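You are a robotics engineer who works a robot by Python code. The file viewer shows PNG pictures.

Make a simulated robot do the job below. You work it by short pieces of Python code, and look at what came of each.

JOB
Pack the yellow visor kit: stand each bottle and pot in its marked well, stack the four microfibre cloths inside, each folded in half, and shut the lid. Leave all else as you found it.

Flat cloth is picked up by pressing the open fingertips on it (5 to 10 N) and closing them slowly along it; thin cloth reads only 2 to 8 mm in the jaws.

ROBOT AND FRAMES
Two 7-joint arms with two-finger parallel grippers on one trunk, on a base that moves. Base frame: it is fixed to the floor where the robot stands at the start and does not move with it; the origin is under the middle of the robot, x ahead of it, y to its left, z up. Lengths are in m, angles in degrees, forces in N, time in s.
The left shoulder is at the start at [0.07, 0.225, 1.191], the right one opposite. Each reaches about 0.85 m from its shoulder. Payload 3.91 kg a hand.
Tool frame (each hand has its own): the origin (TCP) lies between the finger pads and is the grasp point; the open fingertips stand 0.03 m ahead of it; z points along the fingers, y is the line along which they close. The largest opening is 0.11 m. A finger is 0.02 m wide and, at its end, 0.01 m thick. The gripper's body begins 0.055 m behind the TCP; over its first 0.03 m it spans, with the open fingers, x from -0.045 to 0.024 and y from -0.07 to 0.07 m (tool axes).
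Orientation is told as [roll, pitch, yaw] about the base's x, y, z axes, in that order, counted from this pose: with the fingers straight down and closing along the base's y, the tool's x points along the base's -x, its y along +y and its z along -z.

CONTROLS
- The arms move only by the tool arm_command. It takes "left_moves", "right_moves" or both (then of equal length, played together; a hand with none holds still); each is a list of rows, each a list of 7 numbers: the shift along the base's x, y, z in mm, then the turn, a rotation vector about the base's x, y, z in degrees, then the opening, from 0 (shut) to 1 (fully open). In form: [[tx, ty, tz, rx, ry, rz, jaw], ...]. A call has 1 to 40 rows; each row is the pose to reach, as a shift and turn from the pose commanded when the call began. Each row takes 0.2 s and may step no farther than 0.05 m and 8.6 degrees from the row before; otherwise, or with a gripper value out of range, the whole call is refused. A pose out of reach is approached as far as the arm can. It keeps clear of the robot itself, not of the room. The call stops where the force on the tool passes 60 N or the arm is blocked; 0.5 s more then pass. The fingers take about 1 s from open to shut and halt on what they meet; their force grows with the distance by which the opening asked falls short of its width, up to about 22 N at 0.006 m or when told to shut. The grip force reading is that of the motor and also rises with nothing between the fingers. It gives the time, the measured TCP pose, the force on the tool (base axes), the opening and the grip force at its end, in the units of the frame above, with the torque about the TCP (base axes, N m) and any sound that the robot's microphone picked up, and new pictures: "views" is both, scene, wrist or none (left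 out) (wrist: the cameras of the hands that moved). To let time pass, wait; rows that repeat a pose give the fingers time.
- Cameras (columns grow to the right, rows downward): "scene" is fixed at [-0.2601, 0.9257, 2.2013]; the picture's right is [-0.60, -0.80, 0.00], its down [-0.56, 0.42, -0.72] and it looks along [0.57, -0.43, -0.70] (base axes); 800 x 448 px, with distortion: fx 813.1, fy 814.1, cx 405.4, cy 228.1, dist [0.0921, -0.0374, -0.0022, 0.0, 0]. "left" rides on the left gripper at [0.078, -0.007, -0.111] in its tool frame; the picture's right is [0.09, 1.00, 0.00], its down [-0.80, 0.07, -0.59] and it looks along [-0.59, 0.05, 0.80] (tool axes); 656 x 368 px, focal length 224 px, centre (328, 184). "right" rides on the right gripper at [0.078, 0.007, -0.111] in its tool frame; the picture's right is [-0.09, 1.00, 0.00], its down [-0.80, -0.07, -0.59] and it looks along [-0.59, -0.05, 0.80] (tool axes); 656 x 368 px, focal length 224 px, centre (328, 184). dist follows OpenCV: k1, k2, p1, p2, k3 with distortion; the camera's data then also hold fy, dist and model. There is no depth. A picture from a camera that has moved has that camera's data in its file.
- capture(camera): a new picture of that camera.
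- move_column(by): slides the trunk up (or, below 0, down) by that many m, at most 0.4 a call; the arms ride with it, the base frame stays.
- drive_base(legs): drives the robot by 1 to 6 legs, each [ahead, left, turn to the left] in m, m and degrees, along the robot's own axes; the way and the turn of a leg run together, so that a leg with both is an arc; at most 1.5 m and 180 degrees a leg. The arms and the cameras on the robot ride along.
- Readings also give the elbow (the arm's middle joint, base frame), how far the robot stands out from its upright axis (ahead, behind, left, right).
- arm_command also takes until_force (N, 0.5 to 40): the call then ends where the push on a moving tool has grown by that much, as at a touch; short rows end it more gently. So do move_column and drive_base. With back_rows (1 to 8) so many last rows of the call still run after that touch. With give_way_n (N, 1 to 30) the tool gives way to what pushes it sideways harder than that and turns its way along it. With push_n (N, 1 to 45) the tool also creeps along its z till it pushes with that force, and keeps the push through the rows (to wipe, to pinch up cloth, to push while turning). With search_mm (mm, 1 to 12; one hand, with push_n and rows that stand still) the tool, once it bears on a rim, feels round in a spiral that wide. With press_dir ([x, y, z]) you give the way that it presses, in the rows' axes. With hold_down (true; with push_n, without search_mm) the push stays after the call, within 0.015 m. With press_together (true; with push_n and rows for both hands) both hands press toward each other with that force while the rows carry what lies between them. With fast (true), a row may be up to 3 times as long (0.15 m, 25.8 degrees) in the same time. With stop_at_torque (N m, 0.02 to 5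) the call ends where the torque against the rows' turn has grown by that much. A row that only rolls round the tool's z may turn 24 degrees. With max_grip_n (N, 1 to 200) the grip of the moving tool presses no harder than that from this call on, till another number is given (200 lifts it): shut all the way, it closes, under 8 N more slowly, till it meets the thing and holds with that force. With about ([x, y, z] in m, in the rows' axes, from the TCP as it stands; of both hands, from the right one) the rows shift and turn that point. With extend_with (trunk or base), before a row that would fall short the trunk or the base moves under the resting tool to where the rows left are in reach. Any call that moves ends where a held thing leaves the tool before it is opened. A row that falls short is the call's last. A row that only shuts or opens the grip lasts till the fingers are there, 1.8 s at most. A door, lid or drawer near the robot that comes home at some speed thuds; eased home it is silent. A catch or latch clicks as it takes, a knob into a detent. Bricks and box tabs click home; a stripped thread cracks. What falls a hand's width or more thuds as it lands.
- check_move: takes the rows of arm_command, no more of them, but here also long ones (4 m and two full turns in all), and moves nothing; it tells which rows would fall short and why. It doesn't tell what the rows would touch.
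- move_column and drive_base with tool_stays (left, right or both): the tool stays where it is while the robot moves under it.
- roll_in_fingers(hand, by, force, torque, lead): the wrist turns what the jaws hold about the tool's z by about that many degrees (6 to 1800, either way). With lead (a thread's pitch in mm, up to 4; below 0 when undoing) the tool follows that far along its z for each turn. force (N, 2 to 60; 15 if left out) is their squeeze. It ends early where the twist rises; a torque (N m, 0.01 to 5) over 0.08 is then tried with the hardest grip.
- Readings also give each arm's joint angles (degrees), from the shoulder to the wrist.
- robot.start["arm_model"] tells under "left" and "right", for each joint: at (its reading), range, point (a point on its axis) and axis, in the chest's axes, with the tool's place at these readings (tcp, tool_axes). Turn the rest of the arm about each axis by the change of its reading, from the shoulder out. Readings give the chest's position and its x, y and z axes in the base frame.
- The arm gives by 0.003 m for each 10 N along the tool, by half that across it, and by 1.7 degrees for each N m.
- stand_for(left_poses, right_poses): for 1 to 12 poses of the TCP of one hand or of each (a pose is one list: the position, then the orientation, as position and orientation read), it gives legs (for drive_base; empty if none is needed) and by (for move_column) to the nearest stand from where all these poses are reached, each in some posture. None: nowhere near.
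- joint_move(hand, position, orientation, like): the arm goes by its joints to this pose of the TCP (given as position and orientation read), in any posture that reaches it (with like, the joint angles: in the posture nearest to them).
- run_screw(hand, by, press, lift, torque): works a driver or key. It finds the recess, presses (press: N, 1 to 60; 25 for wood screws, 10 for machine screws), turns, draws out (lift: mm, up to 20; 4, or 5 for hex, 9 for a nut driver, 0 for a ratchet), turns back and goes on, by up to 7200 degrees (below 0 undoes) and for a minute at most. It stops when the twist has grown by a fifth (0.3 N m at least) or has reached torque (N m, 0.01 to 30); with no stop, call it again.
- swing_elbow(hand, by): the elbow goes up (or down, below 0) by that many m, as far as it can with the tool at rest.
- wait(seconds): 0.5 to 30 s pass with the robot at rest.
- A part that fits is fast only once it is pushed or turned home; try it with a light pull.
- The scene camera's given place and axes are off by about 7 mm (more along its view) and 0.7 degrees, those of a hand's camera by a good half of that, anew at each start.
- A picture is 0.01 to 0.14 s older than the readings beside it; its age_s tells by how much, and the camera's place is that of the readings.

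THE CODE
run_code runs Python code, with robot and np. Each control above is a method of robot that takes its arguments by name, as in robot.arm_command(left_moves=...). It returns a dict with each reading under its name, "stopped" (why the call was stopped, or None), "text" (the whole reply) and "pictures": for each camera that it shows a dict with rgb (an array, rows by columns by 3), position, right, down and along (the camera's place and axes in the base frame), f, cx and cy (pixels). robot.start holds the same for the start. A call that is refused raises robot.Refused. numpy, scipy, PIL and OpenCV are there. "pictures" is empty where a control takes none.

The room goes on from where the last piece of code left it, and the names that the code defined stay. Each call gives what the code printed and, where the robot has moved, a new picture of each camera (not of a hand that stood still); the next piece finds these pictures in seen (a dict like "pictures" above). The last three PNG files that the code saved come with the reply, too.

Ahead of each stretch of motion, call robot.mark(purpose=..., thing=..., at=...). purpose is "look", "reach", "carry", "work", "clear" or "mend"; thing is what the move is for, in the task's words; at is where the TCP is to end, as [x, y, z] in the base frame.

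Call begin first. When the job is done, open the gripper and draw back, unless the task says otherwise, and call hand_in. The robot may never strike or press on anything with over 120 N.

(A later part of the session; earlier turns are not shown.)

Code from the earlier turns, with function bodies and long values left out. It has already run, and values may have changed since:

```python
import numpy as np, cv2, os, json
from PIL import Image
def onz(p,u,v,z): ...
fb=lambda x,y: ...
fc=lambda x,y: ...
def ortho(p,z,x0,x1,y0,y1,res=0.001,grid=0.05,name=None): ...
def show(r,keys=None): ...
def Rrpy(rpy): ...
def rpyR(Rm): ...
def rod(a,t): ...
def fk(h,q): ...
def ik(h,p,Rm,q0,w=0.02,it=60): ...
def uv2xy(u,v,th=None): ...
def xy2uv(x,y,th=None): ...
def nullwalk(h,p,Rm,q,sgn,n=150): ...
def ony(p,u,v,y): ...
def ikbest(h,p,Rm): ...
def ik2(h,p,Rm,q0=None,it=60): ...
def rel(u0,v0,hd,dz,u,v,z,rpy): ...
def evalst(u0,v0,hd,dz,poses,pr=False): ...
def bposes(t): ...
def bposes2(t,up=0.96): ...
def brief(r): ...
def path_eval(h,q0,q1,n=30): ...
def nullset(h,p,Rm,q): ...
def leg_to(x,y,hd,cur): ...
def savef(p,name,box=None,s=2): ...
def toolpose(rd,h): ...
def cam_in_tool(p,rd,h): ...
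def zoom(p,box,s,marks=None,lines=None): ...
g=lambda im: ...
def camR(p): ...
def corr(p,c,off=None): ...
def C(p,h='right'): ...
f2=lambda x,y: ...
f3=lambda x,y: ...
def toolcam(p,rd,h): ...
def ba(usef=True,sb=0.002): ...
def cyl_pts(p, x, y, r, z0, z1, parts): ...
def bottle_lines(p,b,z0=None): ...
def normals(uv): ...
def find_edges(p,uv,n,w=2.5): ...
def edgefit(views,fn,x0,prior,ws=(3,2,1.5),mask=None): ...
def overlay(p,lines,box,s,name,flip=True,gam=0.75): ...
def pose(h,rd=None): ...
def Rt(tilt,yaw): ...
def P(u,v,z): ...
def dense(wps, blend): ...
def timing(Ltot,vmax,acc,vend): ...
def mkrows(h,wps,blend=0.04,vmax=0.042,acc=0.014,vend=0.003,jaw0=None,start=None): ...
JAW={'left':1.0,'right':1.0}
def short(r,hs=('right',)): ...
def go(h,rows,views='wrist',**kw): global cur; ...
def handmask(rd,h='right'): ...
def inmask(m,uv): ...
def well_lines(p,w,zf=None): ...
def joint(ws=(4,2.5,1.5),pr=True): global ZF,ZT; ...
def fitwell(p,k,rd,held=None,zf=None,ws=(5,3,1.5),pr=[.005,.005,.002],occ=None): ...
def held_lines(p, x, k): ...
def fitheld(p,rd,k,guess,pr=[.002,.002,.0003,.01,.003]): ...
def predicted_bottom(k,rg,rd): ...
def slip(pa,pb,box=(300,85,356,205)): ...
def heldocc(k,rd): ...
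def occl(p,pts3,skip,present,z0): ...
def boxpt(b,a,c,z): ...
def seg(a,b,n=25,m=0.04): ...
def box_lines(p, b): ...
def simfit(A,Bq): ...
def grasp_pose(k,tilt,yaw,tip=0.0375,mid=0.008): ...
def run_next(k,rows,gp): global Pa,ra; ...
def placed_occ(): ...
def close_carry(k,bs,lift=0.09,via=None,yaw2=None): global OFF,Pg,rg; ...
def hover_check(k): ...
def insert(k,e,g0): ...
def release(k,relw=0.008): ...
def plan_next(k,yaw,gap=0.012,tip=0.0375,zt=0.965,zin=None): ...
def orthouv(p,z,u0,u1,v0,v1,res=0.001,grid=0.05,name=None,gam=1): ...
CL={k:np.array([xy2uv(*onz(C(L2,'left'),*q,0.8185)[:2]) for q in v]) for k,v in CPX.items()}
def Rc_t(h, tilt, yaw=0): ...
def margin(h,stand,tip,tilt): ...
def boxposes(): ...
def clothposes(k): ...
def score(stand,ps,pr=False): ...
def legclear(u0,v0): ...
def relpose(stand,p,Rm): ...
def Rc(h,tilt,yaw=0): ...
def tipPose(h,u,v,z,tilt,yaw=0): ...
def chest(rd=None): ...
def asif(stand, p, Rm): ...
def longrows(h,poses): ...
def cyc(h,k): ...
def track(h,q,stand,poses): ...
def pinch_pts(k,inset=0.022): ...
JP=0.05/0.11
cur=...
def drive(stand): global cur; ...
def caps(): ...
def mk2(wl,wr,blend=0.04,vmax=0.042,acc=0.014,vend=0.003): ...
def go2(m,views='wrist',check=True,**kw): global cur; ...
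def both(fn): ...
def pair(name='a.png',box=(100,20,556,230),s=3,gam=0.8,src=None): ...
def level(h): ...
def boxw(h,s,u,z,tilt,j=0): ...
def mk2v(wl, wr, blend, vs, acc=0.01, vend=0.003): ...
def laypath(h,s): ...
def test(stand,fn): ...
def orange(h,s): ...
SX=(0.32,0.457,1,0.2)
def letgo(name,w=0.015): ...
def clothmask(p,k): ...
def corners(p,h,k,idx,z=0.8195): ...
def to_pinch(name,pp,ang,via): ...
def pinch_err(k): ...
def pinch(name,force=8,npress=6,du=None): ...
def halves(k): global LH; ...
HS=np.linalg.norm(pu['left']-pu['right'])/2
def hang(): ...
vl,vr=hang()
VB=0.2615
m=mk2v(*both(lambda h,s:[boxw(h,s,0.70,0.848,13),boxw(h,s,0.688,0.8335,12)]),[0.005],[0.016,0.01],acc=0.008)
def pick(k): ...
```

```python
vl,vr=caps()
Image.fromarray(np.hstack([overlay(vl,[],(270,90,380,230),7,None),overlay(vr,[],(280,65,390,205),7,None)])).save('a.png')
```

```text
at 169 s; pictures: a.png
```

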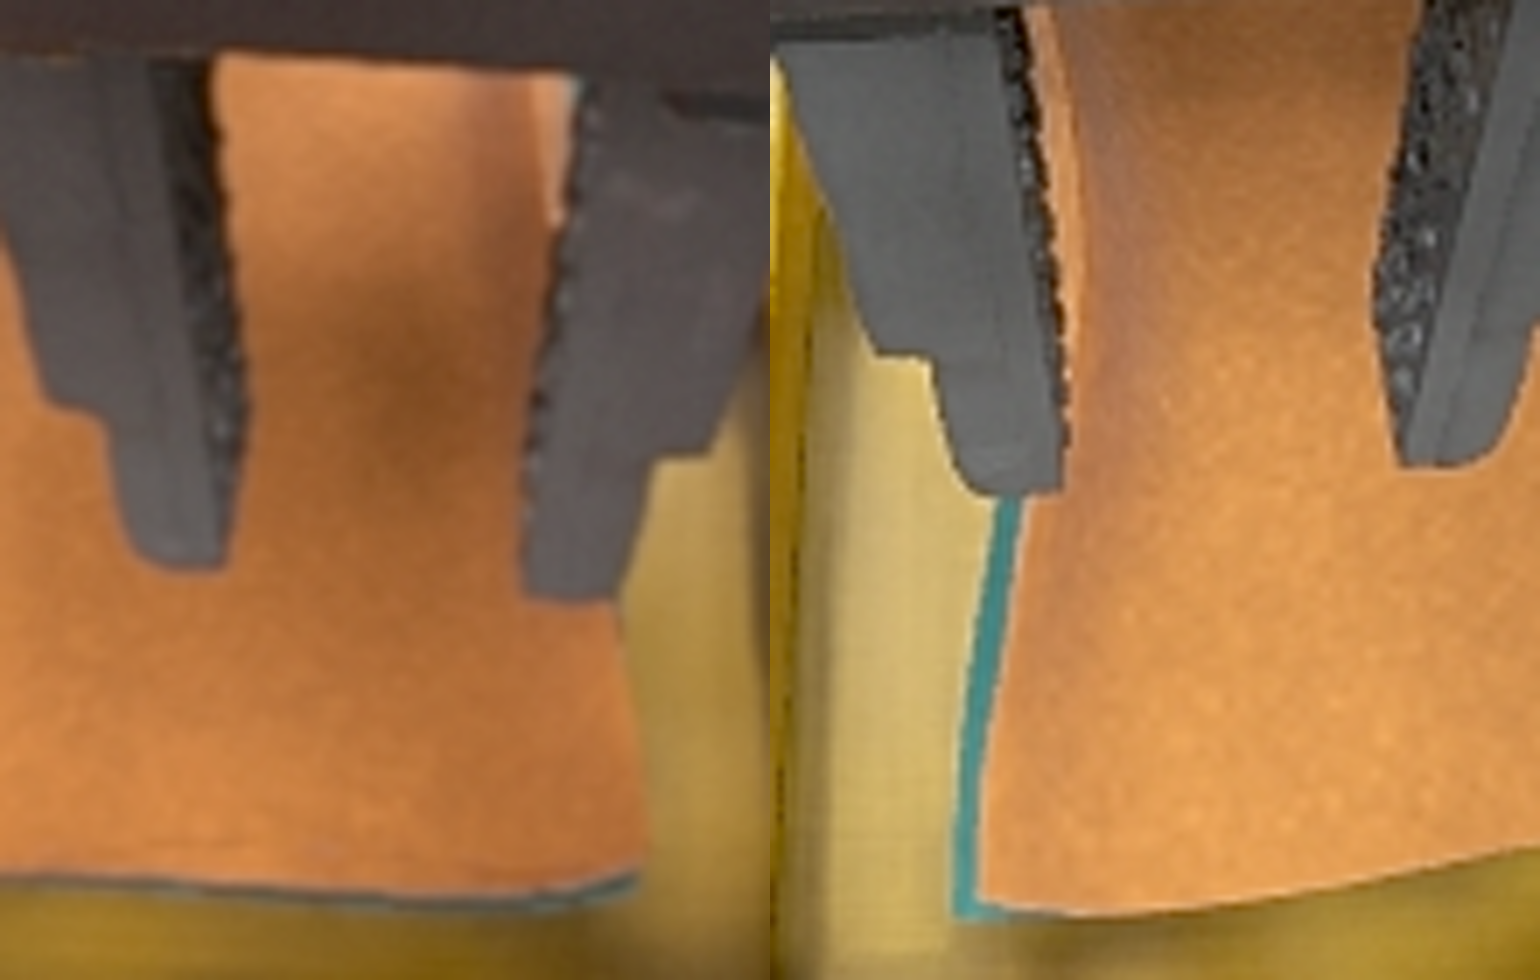

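```python
for v,q in((vr,(345.1,175.9)),(vr,(351,203)),(vl,(303,215)),(vl,(300.5,198))):
    print([np.round(xy2uv(*onz(v,*q,z)[:2]),3) for z in(0.835,0.845)])
JC=0.004/0.11
wl=[(*tipPose('left',0.70,0.47,0.92,0),JP),(*tipPose('left',0.69,0.49,0.92,0),JP),(*tipPose('left',0.68,0.51,0.92,0),JP),(*tipPose('left',0.67,0.53,0.92,0),JP),(*tipPose('left',0.66,0.55,0.92,0),JP)]
wr=[(*tipPose('right',0.722,0.245,0.875,-8),JC),(*tipPose('right',0.716,0.25,0.843,-12),JC),(*tipPose('right',0.676,0.25,0.8335,-12),JC),(*tipPose('right',0.679,0.25,0.87,-10),JC),(*tipPose('right',0.695,0.27,0.915,0),JP)]
m=mk2v(wl,wr,[0.02,0.008,0.002,0.02],[0.035,0.02,0.011,0.02,0.03],acc=0.011)
print(np.round(m['right_moves'],1).T)
robot.mark(purpose='work',thing='orange cloth',at=wr[2][0].tolist())
r=go2(m);pair(box=(150,0,506,230),s=3)
```

```text
[array([0.696, 0.247]), array([0.695, 0.24 ])]
[array([0.689, 0.29 ]), array([0.689, 0.281])]
[array([0.691, 0.237]), array([0.691, 0.247])]
[array([0.687, 0.267]), array([0.687, 0.275])]
[[  1.1   3.6   7.3  10.6  11.1   8.8   2.5  -7.6 -18.  -28.3 -31.1 -29.9 -27.7 -24.7 -22.6 -21.6]
 [  7.2  22.8  46.3  67.8  79.9  83.2  83.3  81.9  80.6  79.2  78.8  79.6  84.3  92.2  97.7 100.2]
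 [ -3.7 -11.6 -23.6 -35.  -49.5 -66.8 -74.1 -76.7 -79.2 -81.7 -72.7 -53.5 -35.1 -17.5  -5.8  -0.3]
 [ -0.1  -0.4  -0.9  -1.4  -1.7  -2.   -2.1  -2.1  -2.1  -2.1  -2.   -1.9  -1.5  -1.   -0.7  -0.5]
 [  1.1   3.3   6.8  10.1  12.8  14.9  15.7  15.7  15.7  15.7  15.1  14.1  11.4   7.5   5.    3.8]
 [ -0.   -0.   -0.   -0.   -0.   -0.   -0.   -0.   -0.   -0.   -0.   -0.   -0.    0.   -0.   -0. ]
 [  0.3   0.2   0.1   0.1   0.    0.    0.    0.    0.    0.    0.    0.    0.1   0.3   0.4   0.5]]
16 every row is in reach
left uvz [0.6602 0.5501 0.9501] [0.2, -0.1, -82.5] w 0.0503 gf 0.1 F [-1.4, -1.1, 0.3] q [ -15    0  -18  114  -25 -101  -49]
right uvz [0.6953 0.2695 0.9448] [-0.1, 0.1, 97.6] w 0.0502 gf 0.1 F [1.2, 0.6, -1.5] q [  78   48 -112  110  -63  -18   60]
t 172.8 stopped: None chest [0.2598, 0.4983, 1.3885] []
at 173 s; pictures: scene, right, left, a.png
```

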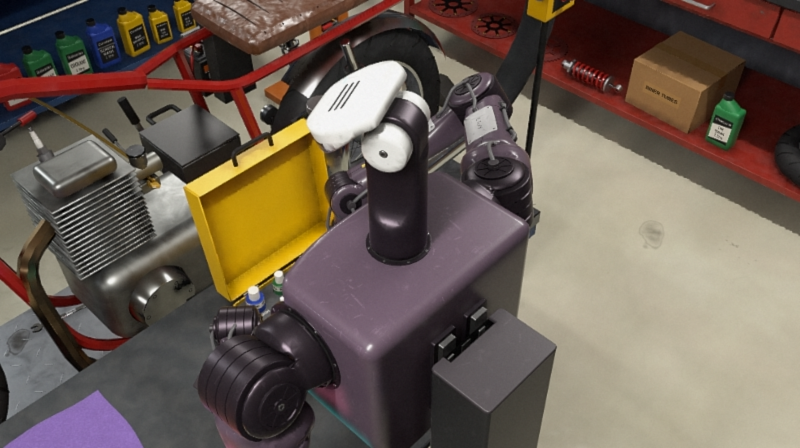

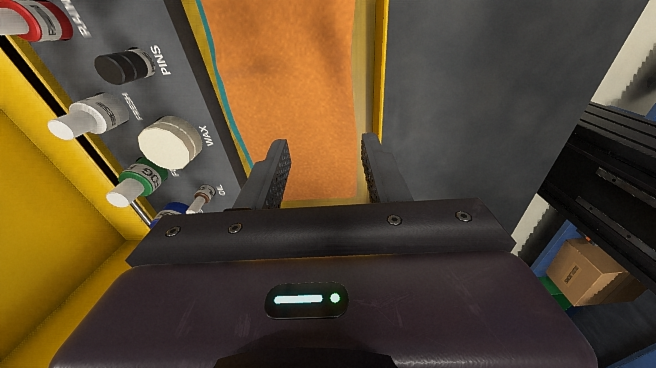

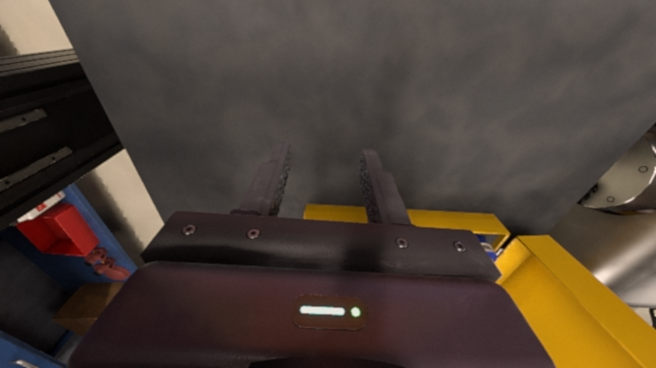

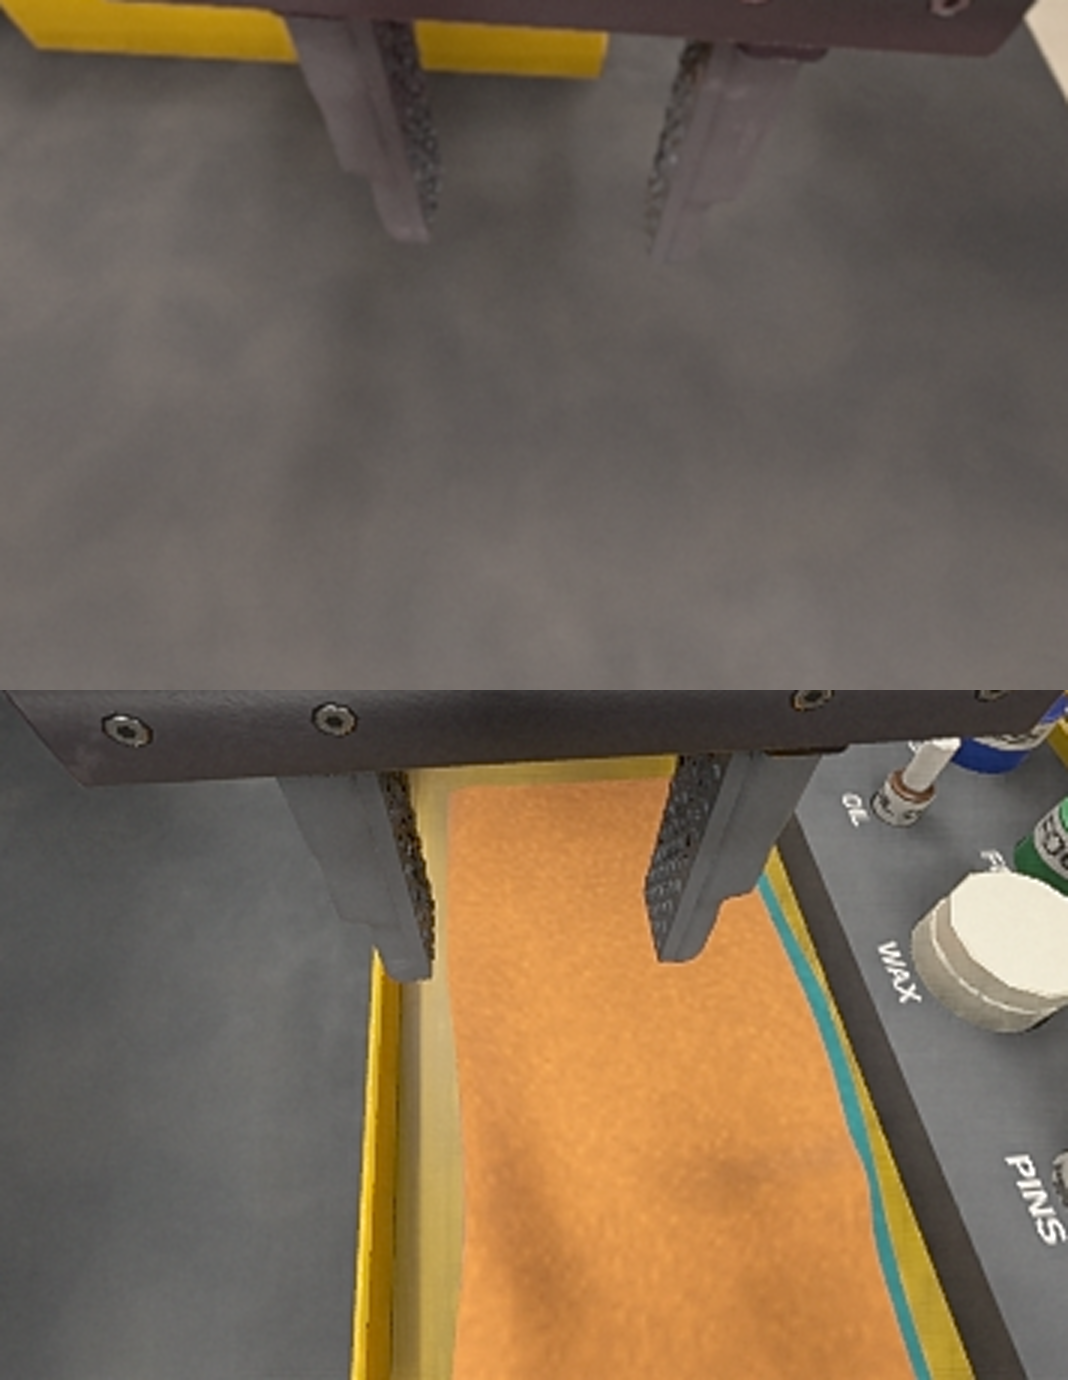

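```python
SY=(0.31,0.615,12,0.2)
pp,ang=pinch_pts('pink',0.024);pp['right'][1]-=0.003;print(pp,ang)
print(test(SY,pick('pink')))
robot.mark(purpose='reach',thing='pink cloth',at=tipPose('right',*pp['right'],0.821,0,ang)[0].tolist())
drive(SY)
vl=robot.capture(camera='left')['pictures']['left']
print(corners(vl,'left','pink',[1,2]),CL['pink'])
r=to_pinch('pink cloth',pp,ang,lambda h,s:[(*tipPose(h,pp[h][0]+0.01,pp[h][1]-0.02,0.905,0,ang),JP)])
e=pinch_err('pink');pair()
```

```text
{'left': array([0.56 , 0.947]), 'right': array([0.5622, 0.7405])} 0.6293800455661643
every row is in reach
leg [ 0.007  0.155 11.   ]
left uvz [0.6254 0.769  0.9498] [0.2, -0.2, -71.5] w 0.0503 gf 0.1 F [-0.3, -1.6, 0.6] q [ -15    0  -18  114  -25 -101  -49]
right uvz [0.7136 0.5009 0.9455] [0.0, 0.1, 108.7] w 0.0502 gf 0.1 F [0.5, 0.4, -0.9] q [  78   48 -112  110  -63  -18   60]
t 174.7 stopped: None chest [0.2285, 0.6524, 1.3885] []
base uv [0.3128 0.6164] 12.034552276525867
[[0.6834 0.7209]
 [0.4383 0.7187]] [[0.6868 0.9715]
 [0.6889 0.7195]
 [0.4361 0.7195]
 [0.4326 0.9706]]
12 every row is in reach
left uvz [0.5606 0.9456 0.8547] [0.0, -0.2, -81.9] w 0.0503 gf 0.0 F [0.0, -1.4, 1.4] q [-24  -3  14 107 -27 -83 -89]
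right uvz [0.5627 0.739  0.8539] [-0.2, 0.2, 98.3] w 0.0502 gf 0.0 F [-0.1, 0.6, -0.9] q [  60   -3 -115   83  -64  -27   97]
t 178.1 stopped: None chest [0.2278, 0.6529, 1.3888] []
left [[0.6837, 0.9701], [0.4337, 0.9685]] tcp [0.5606 0.9456] du -0.0019
right [[0.69, 0.7229], [0.4387, 0.7217]] tcp [0.5627 0.739 ] du 0.0017
at 178 s; pictures: scene, right, left, a.png
```

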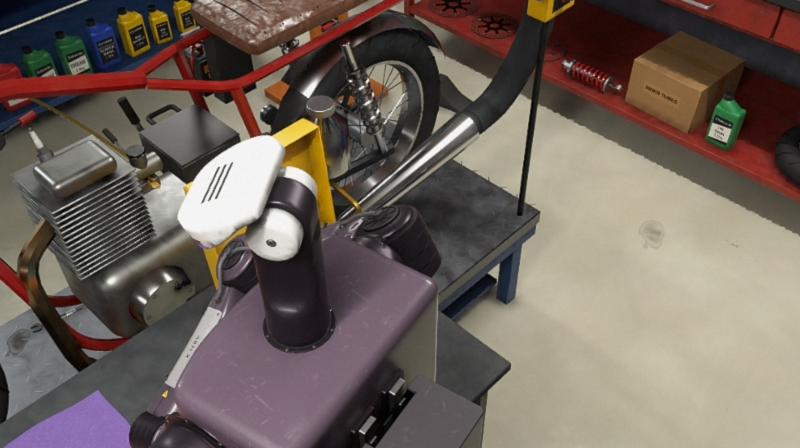

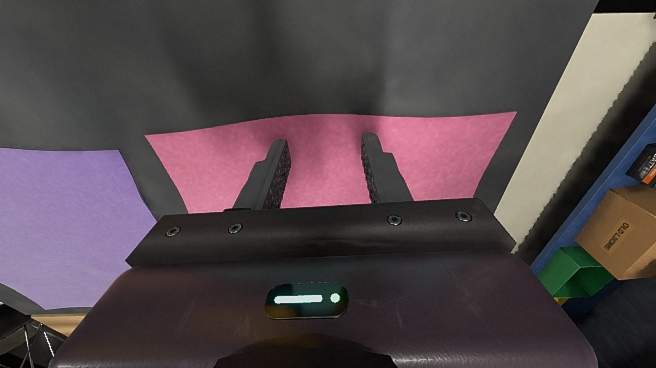

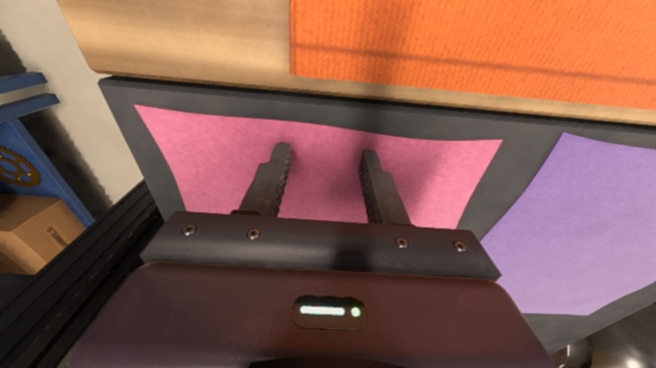

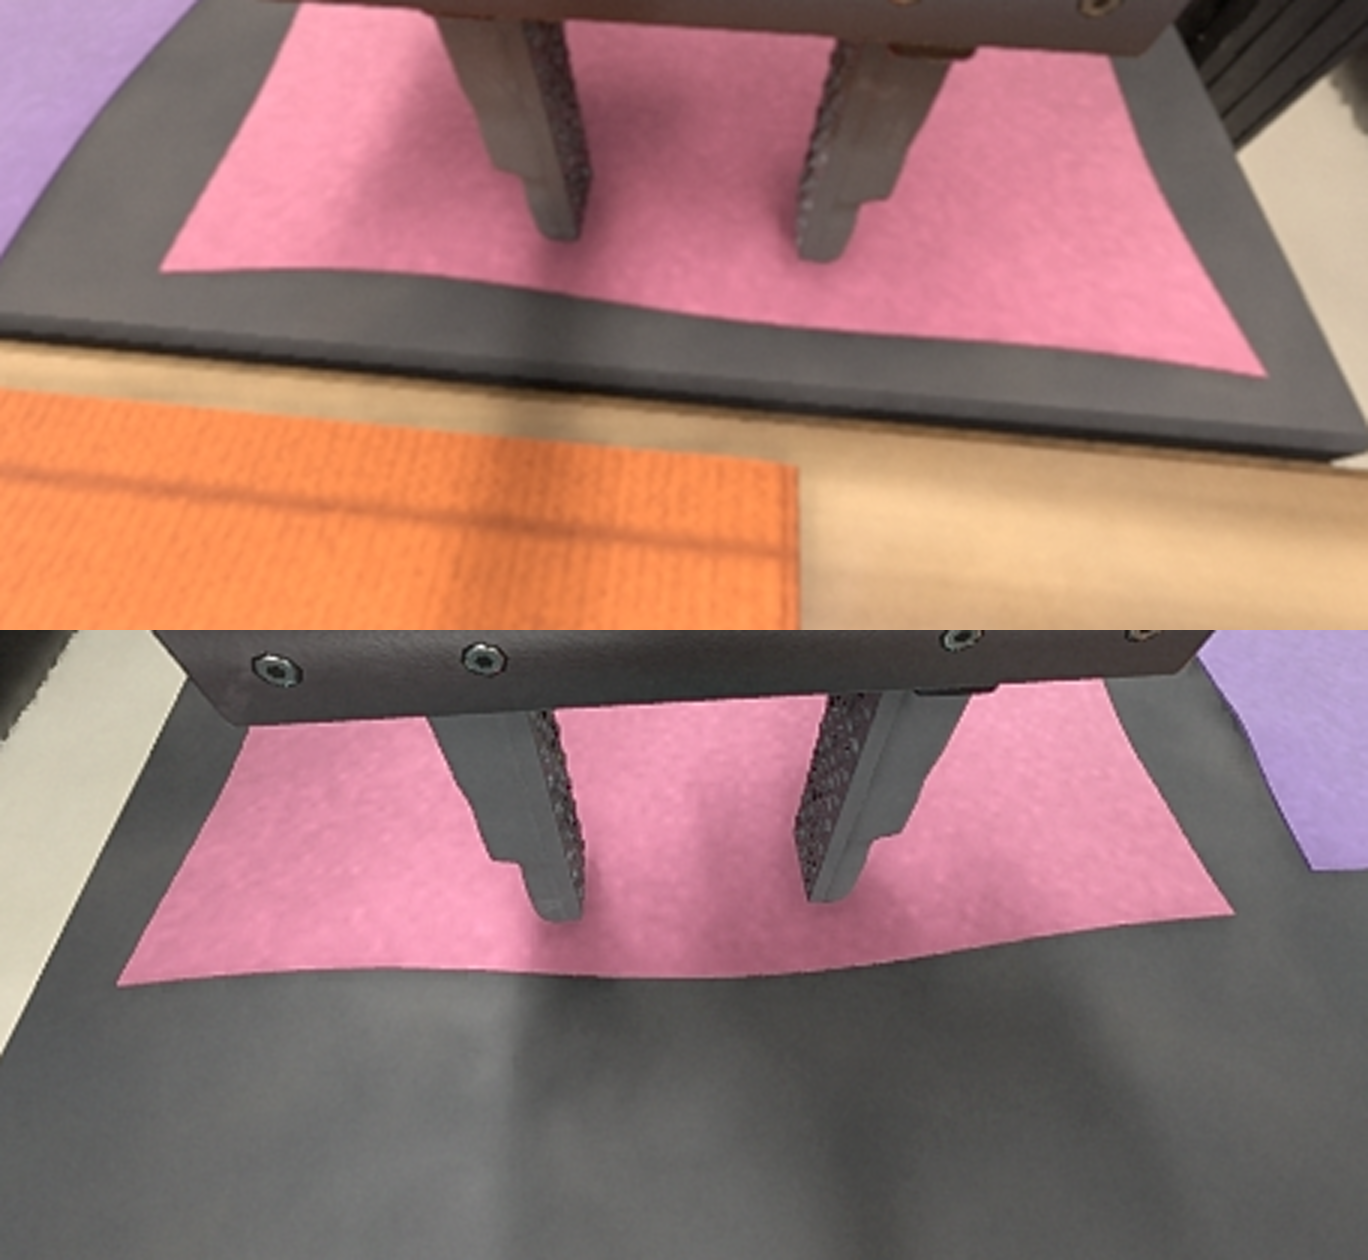

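```python
r=pinch('pink cloth',du={'left':-0.0015,'right':0.0014});pair('b.png');hl=halves('pink')
assert all(0.0015<cur[h+'_width']<0.012 for h in JAW) and hl.max()<0.117
def lift(name,u2,dv,yaw2):
    global HS
    pu={h:xy2uv(*pose(h)[0][:2]) for h in JAW};HS=np.linalg.norm(pu['left']-pu['right'])/2;vc=(pu['left'][1]+pu['right'][1])/2;print(HS,vc)
    a=np.radians(yaw2)
    w=lambda h,s:[(*tipPose(h,*pu[h],0.905,0,ang),0),(*tipPose(h,u2-s*HS*np.sin(a),vc+dv+s*HS*np.cos(a),0.982,13,yaw2),0)]
    m=mk2v(*both(w),[0.03],[0.026,0.032],acc=0.008)
    for k in m: m[k]=[[0,0,0,0,0,0,0]]*2+m[k]
    robot.mark(purpose='work',thing=name,at=w('right',-1)[1][0].tolist())
    return go2(m,max_grip_n=200)
r=lift('pink cloth',0.63,-0.04,4);pair(box=(230,40,426,170),s=5)
```

```text
left uvz [0.561  0.9453 0.8513] [0.3, 0.5, -81.8] w 0.0025 gf 22.0 F [1.1, -0.7, 9.9] q [-24  -1  13 107 -26 -82 -88]
right uvz [0.564  0.7394 0.8515] [0.2, 0.0, 98.3] w 0.0059 gf 2.5 F [-0.6, -0.5, 7.6] q [  60   -3 -114   82  -63  -26   96]
t 184.5 stopped: None chest [0.2272, 0.6515, 1.3887] []
half lengths (L far, L near, R far, R near) [0.1047 0.1082 0.1093 0.105 ]
0.10297060260093657 0.8423556630145244
13 every row is in reach
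left uvz [0.6142 0.9046 1.0075] [12.5, -0.2, -78.5] w 0.0025 gf 21.7 F [0.3, -0.6, -0.3] q [-24  -7   4 131 -11 -95 -95]
right uvz [0.6308 0.6985 1.0081] [-12.7, -0.1, 101.4] w 0.0025 gf 22.1 F [0.9, 0.1, -0.7] q [  91    2 -115  112  -72  -20  117]
t 188.0 stopped: None chest [0.2283, 0.6526, 1.3883] []
at 189 s; pictures: scene, right, left, b.png, a.png
```

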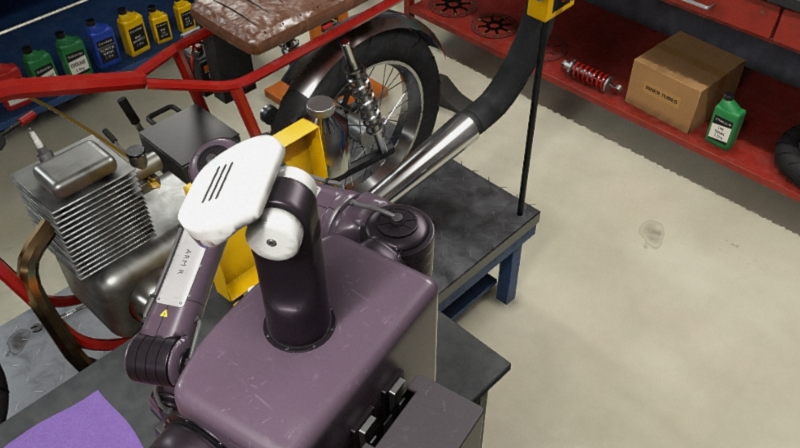

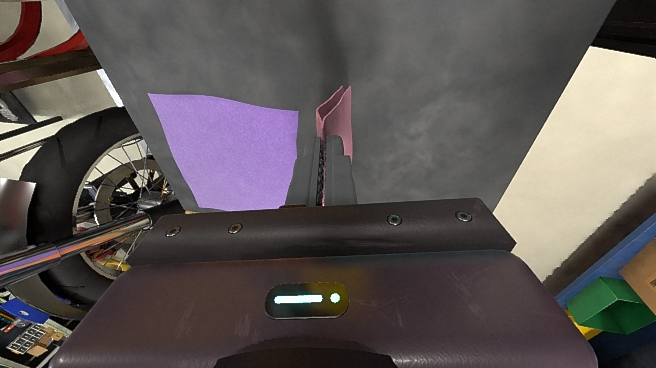

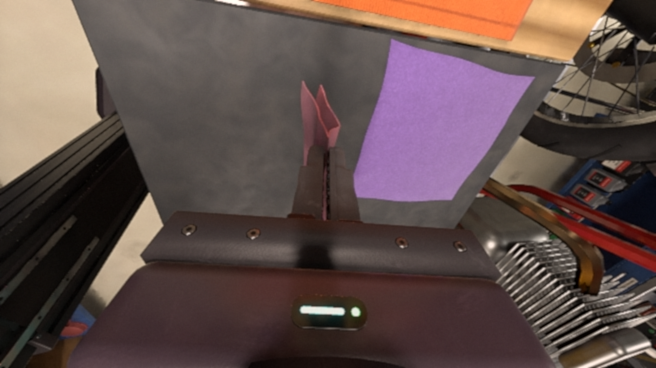

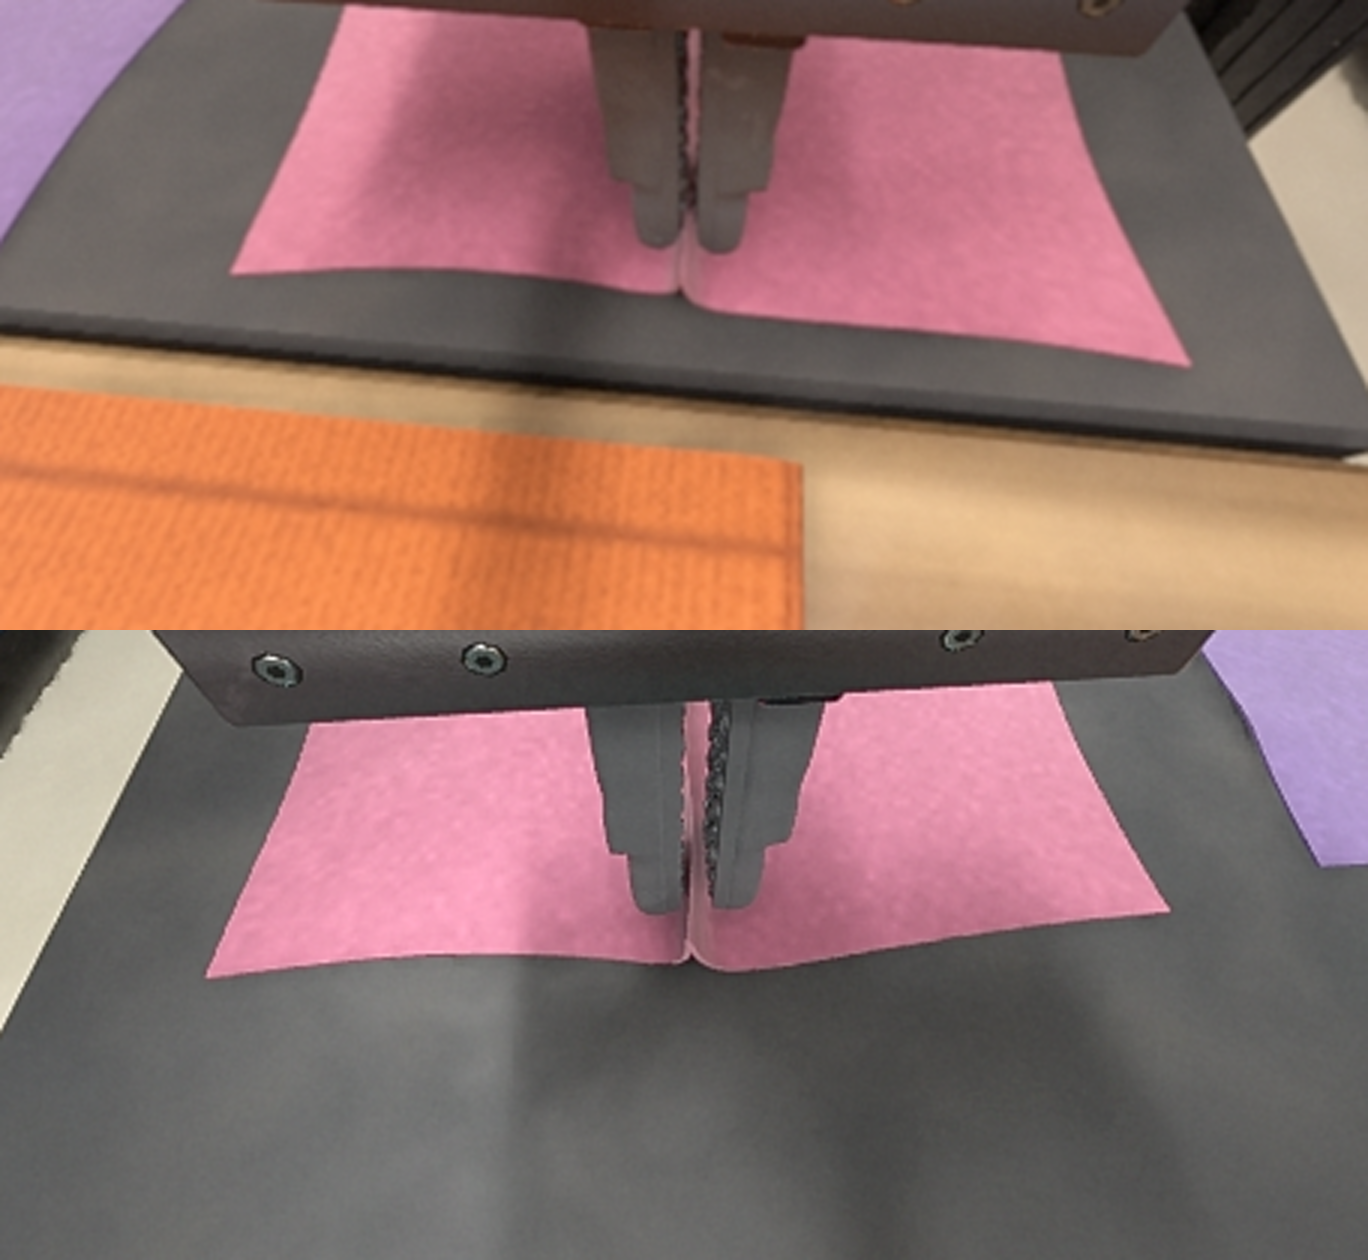

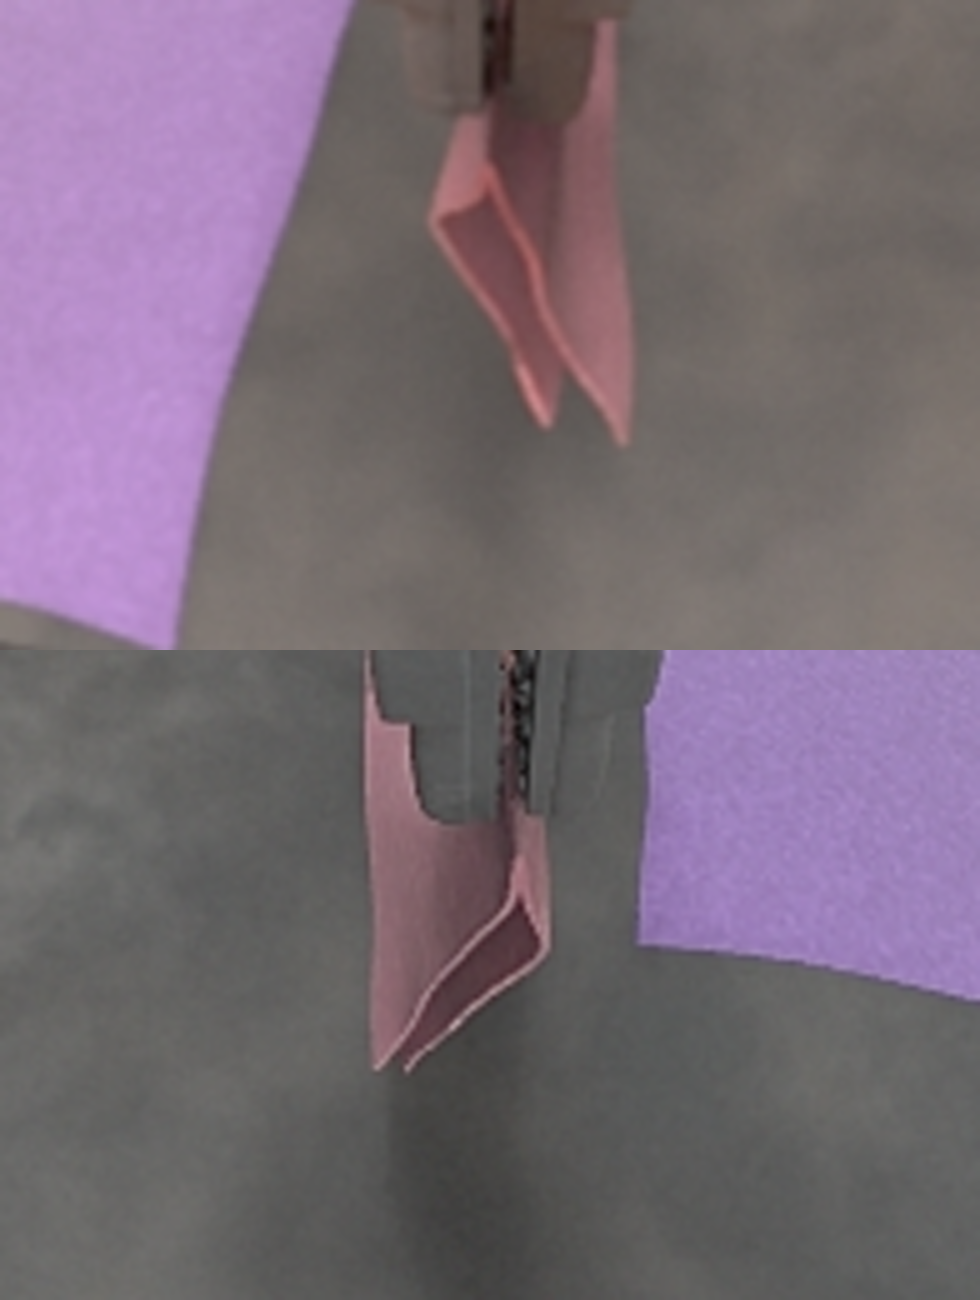

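```python
def carry_touch(name,dz):
    robot.mark(purpose='carry',thing=name,at=boxw('right',-1,0.694,0.842+dz,28)[0].tolist())
    drive(SX)
    m=mk2v(*both(lambda h,s:[boxw(h,s,0.755,0.98,18),boxw(h,s,0.786,0.951+dz*0.5,20),boxw(h,s,0.812,0.938+dz,22),boxw(h,s,0.772,0.927+dz,22),boxw(h,s,0.748,0.903+dz,24)]),[0.05,0.008,0.002,0.012],[0.038,0.014,0.010,0.010,0.013],acc=0.007)
    r=go2(m);pair(box=(230,40,426,170),s=5)
carry_touch('pink cloth',0.0035)
```

```text
leg [ -0.007  -0.16  -11.   ]
left uvz [0.6745 0.6812 1.0079] [12.8, -0.2, -89.2] w 0.0025 gf 22.1 F [-0.5, -0.6, -0.7] q [-24  -7   4 131 -11 -94 -95]
right uvz [0.6518 0.476  1.0078] [-13.0, -0.4, 90.7] w 0.0025 gf 22.3 F [0.9, -1.0, -1.4] q [  91    2 -116  112  -72  -20  118]
t 191.0 stopped: None chest [0.2612, 0.493, 1.3883] []
base uv [0.3241 0.4541] 1.3056035859103758
27 every row is in reach
left uvz [0.7351 0.3655 0.9337] [23.8, -0.1, -81.6] w 0.0025 gf 21.8 F [-0.6, -1.6, 0.2] q [ 22   5 -69  89   2 -83 -24]
right uvz [0.7373 0.16   0.9334] [-24.0, 0.1, 98.1] w 0.0025 gf 22.1 F [1.1, -0.1, -0.4] q [  80   71 -126  115  -26  -34   27]
t 197.8 stopped: None chest [0.2624, 0.4917, 1.3885] []
at 198 s; pictures: scene, right, left, a.png
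```

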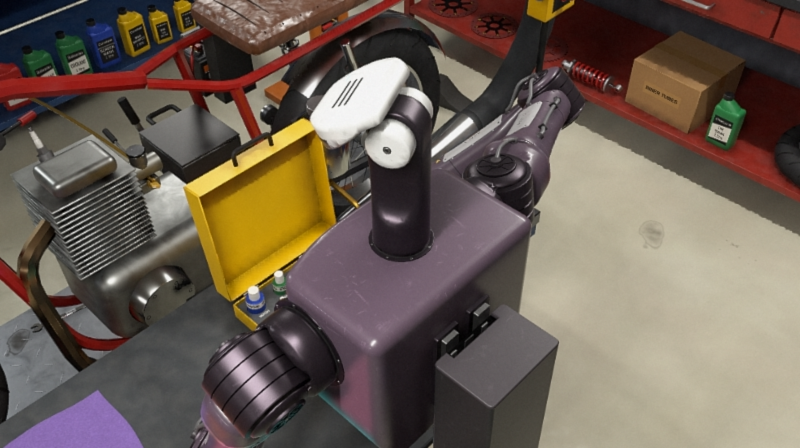

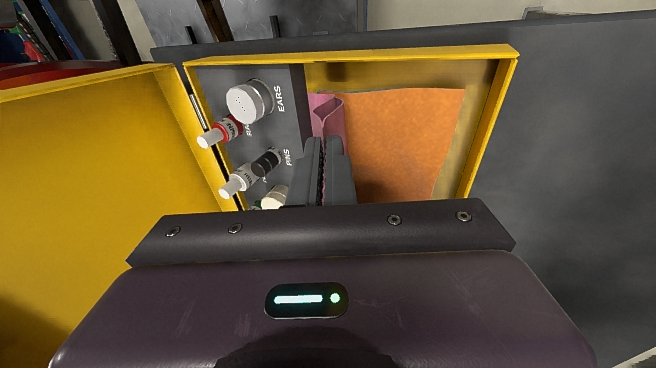

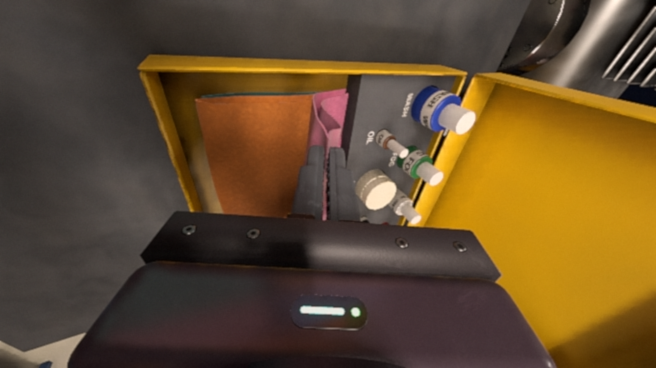

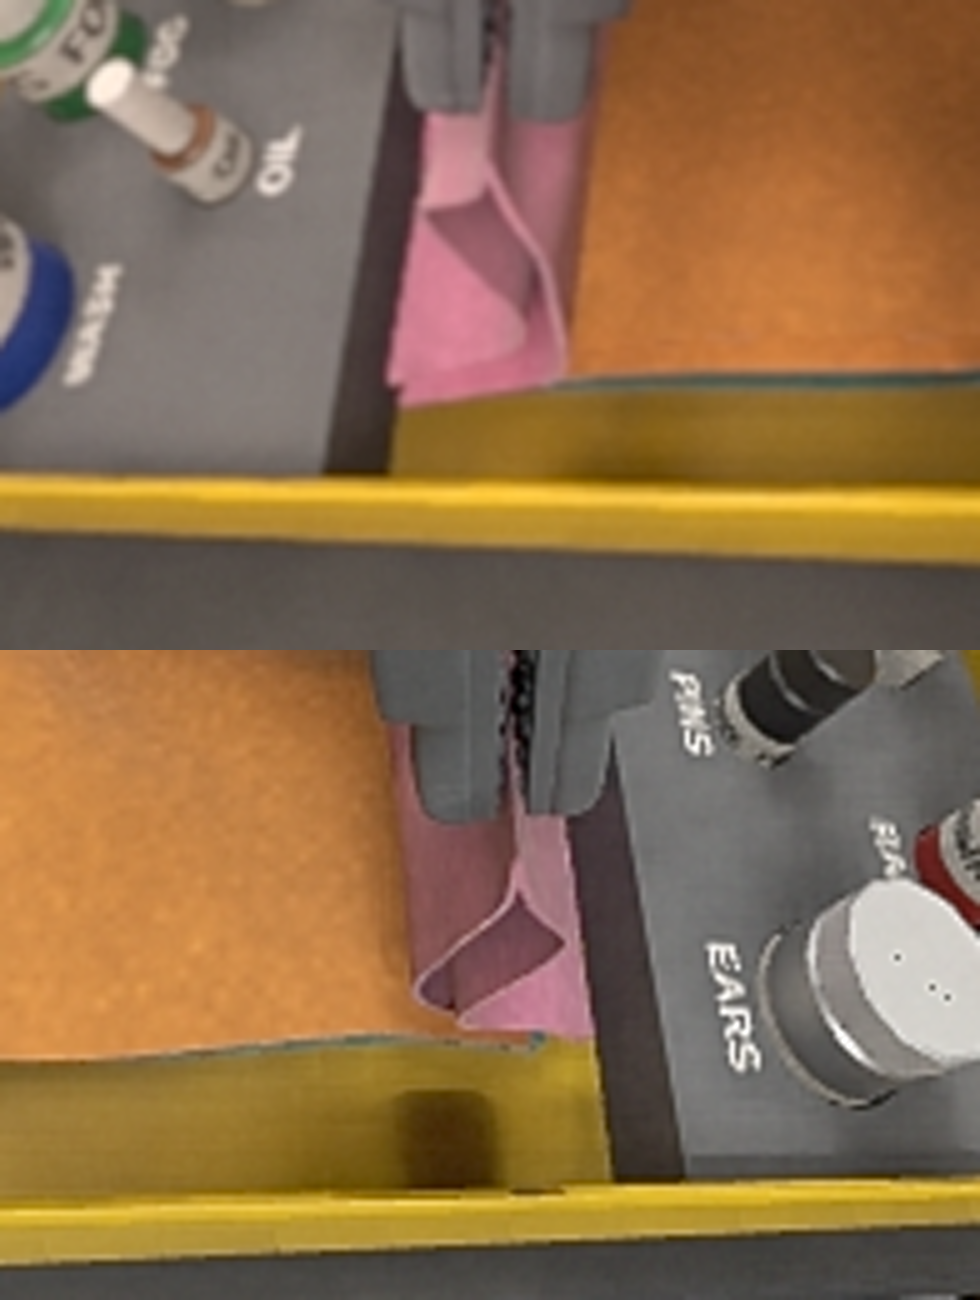

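```python
def finish(name,dz,ue=0.692):
    m=mk2v(*both(lambda h,s:[boxw(h,s,0.704,0.855+dz,28),boxw(h,s,ue,0.8405+dz,28)]),[0.005],[0.016,0.01],acc=0.008)
    r=go2(m);pair('b.png',box=(200,40,456,200),s=4)
    w=0.013
    robot.mark(purpose='clear',thing=name,at=tipPose('right',0.69,VB-HS+0.01,0.92,6)[0].tolist())
    m0={h+'_moves':[[0,0,0,0,0,0,w/0.11]] for h in JAW}
    for h in JAW:JAW[h]=w/0.11
    def wp(h,s):
        t,Rm=pose(h);return [(t-0.032*Rm[:,2],Rm,w/0.11),(*tipPose(h,0.69,VB+s*HS+0.01,0.92,6),JP)]
    m=mk2v(*both(wp),[0.01],[0.013,0.03],acc=0.01)
    r=go2({k:m0[k]+m[k] for k in m});pair(box=(150,0,506,230),s=3)
finish('pink cloth',0.0035)
```

```text
8 every row is in reach
left uvz [0.6757 0.3643 0.8706] [28.3, -0.1, -81.8] w 0.0025 gf 21.9 F [-0.6, -0.3, 0.8] q [ 25   8 -89  86  12 -76 -14]
right uvz [0.6783 0.1578 0.8709] [-28.1, 0.0, 98.4] w 0.0025 gf 22.3 F [1.3, 1.2, 0.0] q [  56   72 -121  112    3  -38    8]
t 200.0 stopped: None chest [0.2616, 0.4914, 1.3883] []
11 every row is in reach
left uvz [0.6871 0.374  0.9492] [5.9, 0.1, -82.6] w 0.0486 gf 0.0 F [0.1, -1.0, -0.1] q [  8  -3 -51  94  -3 -97 -38]
right uvz [0.6874 0.1688 0.9497] [-5.9, -0.2, 97.6] w 0.0483 gf 0.1 F [-0.5, 0.1, -1.6] q [  71   71 -106  116  -56  -24   41]
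t 203.0 stopped: None chest [0.2622, 0.4915, 1.3883] []
at 203 s; pictures: scene, right, left, b.png, a.png
```

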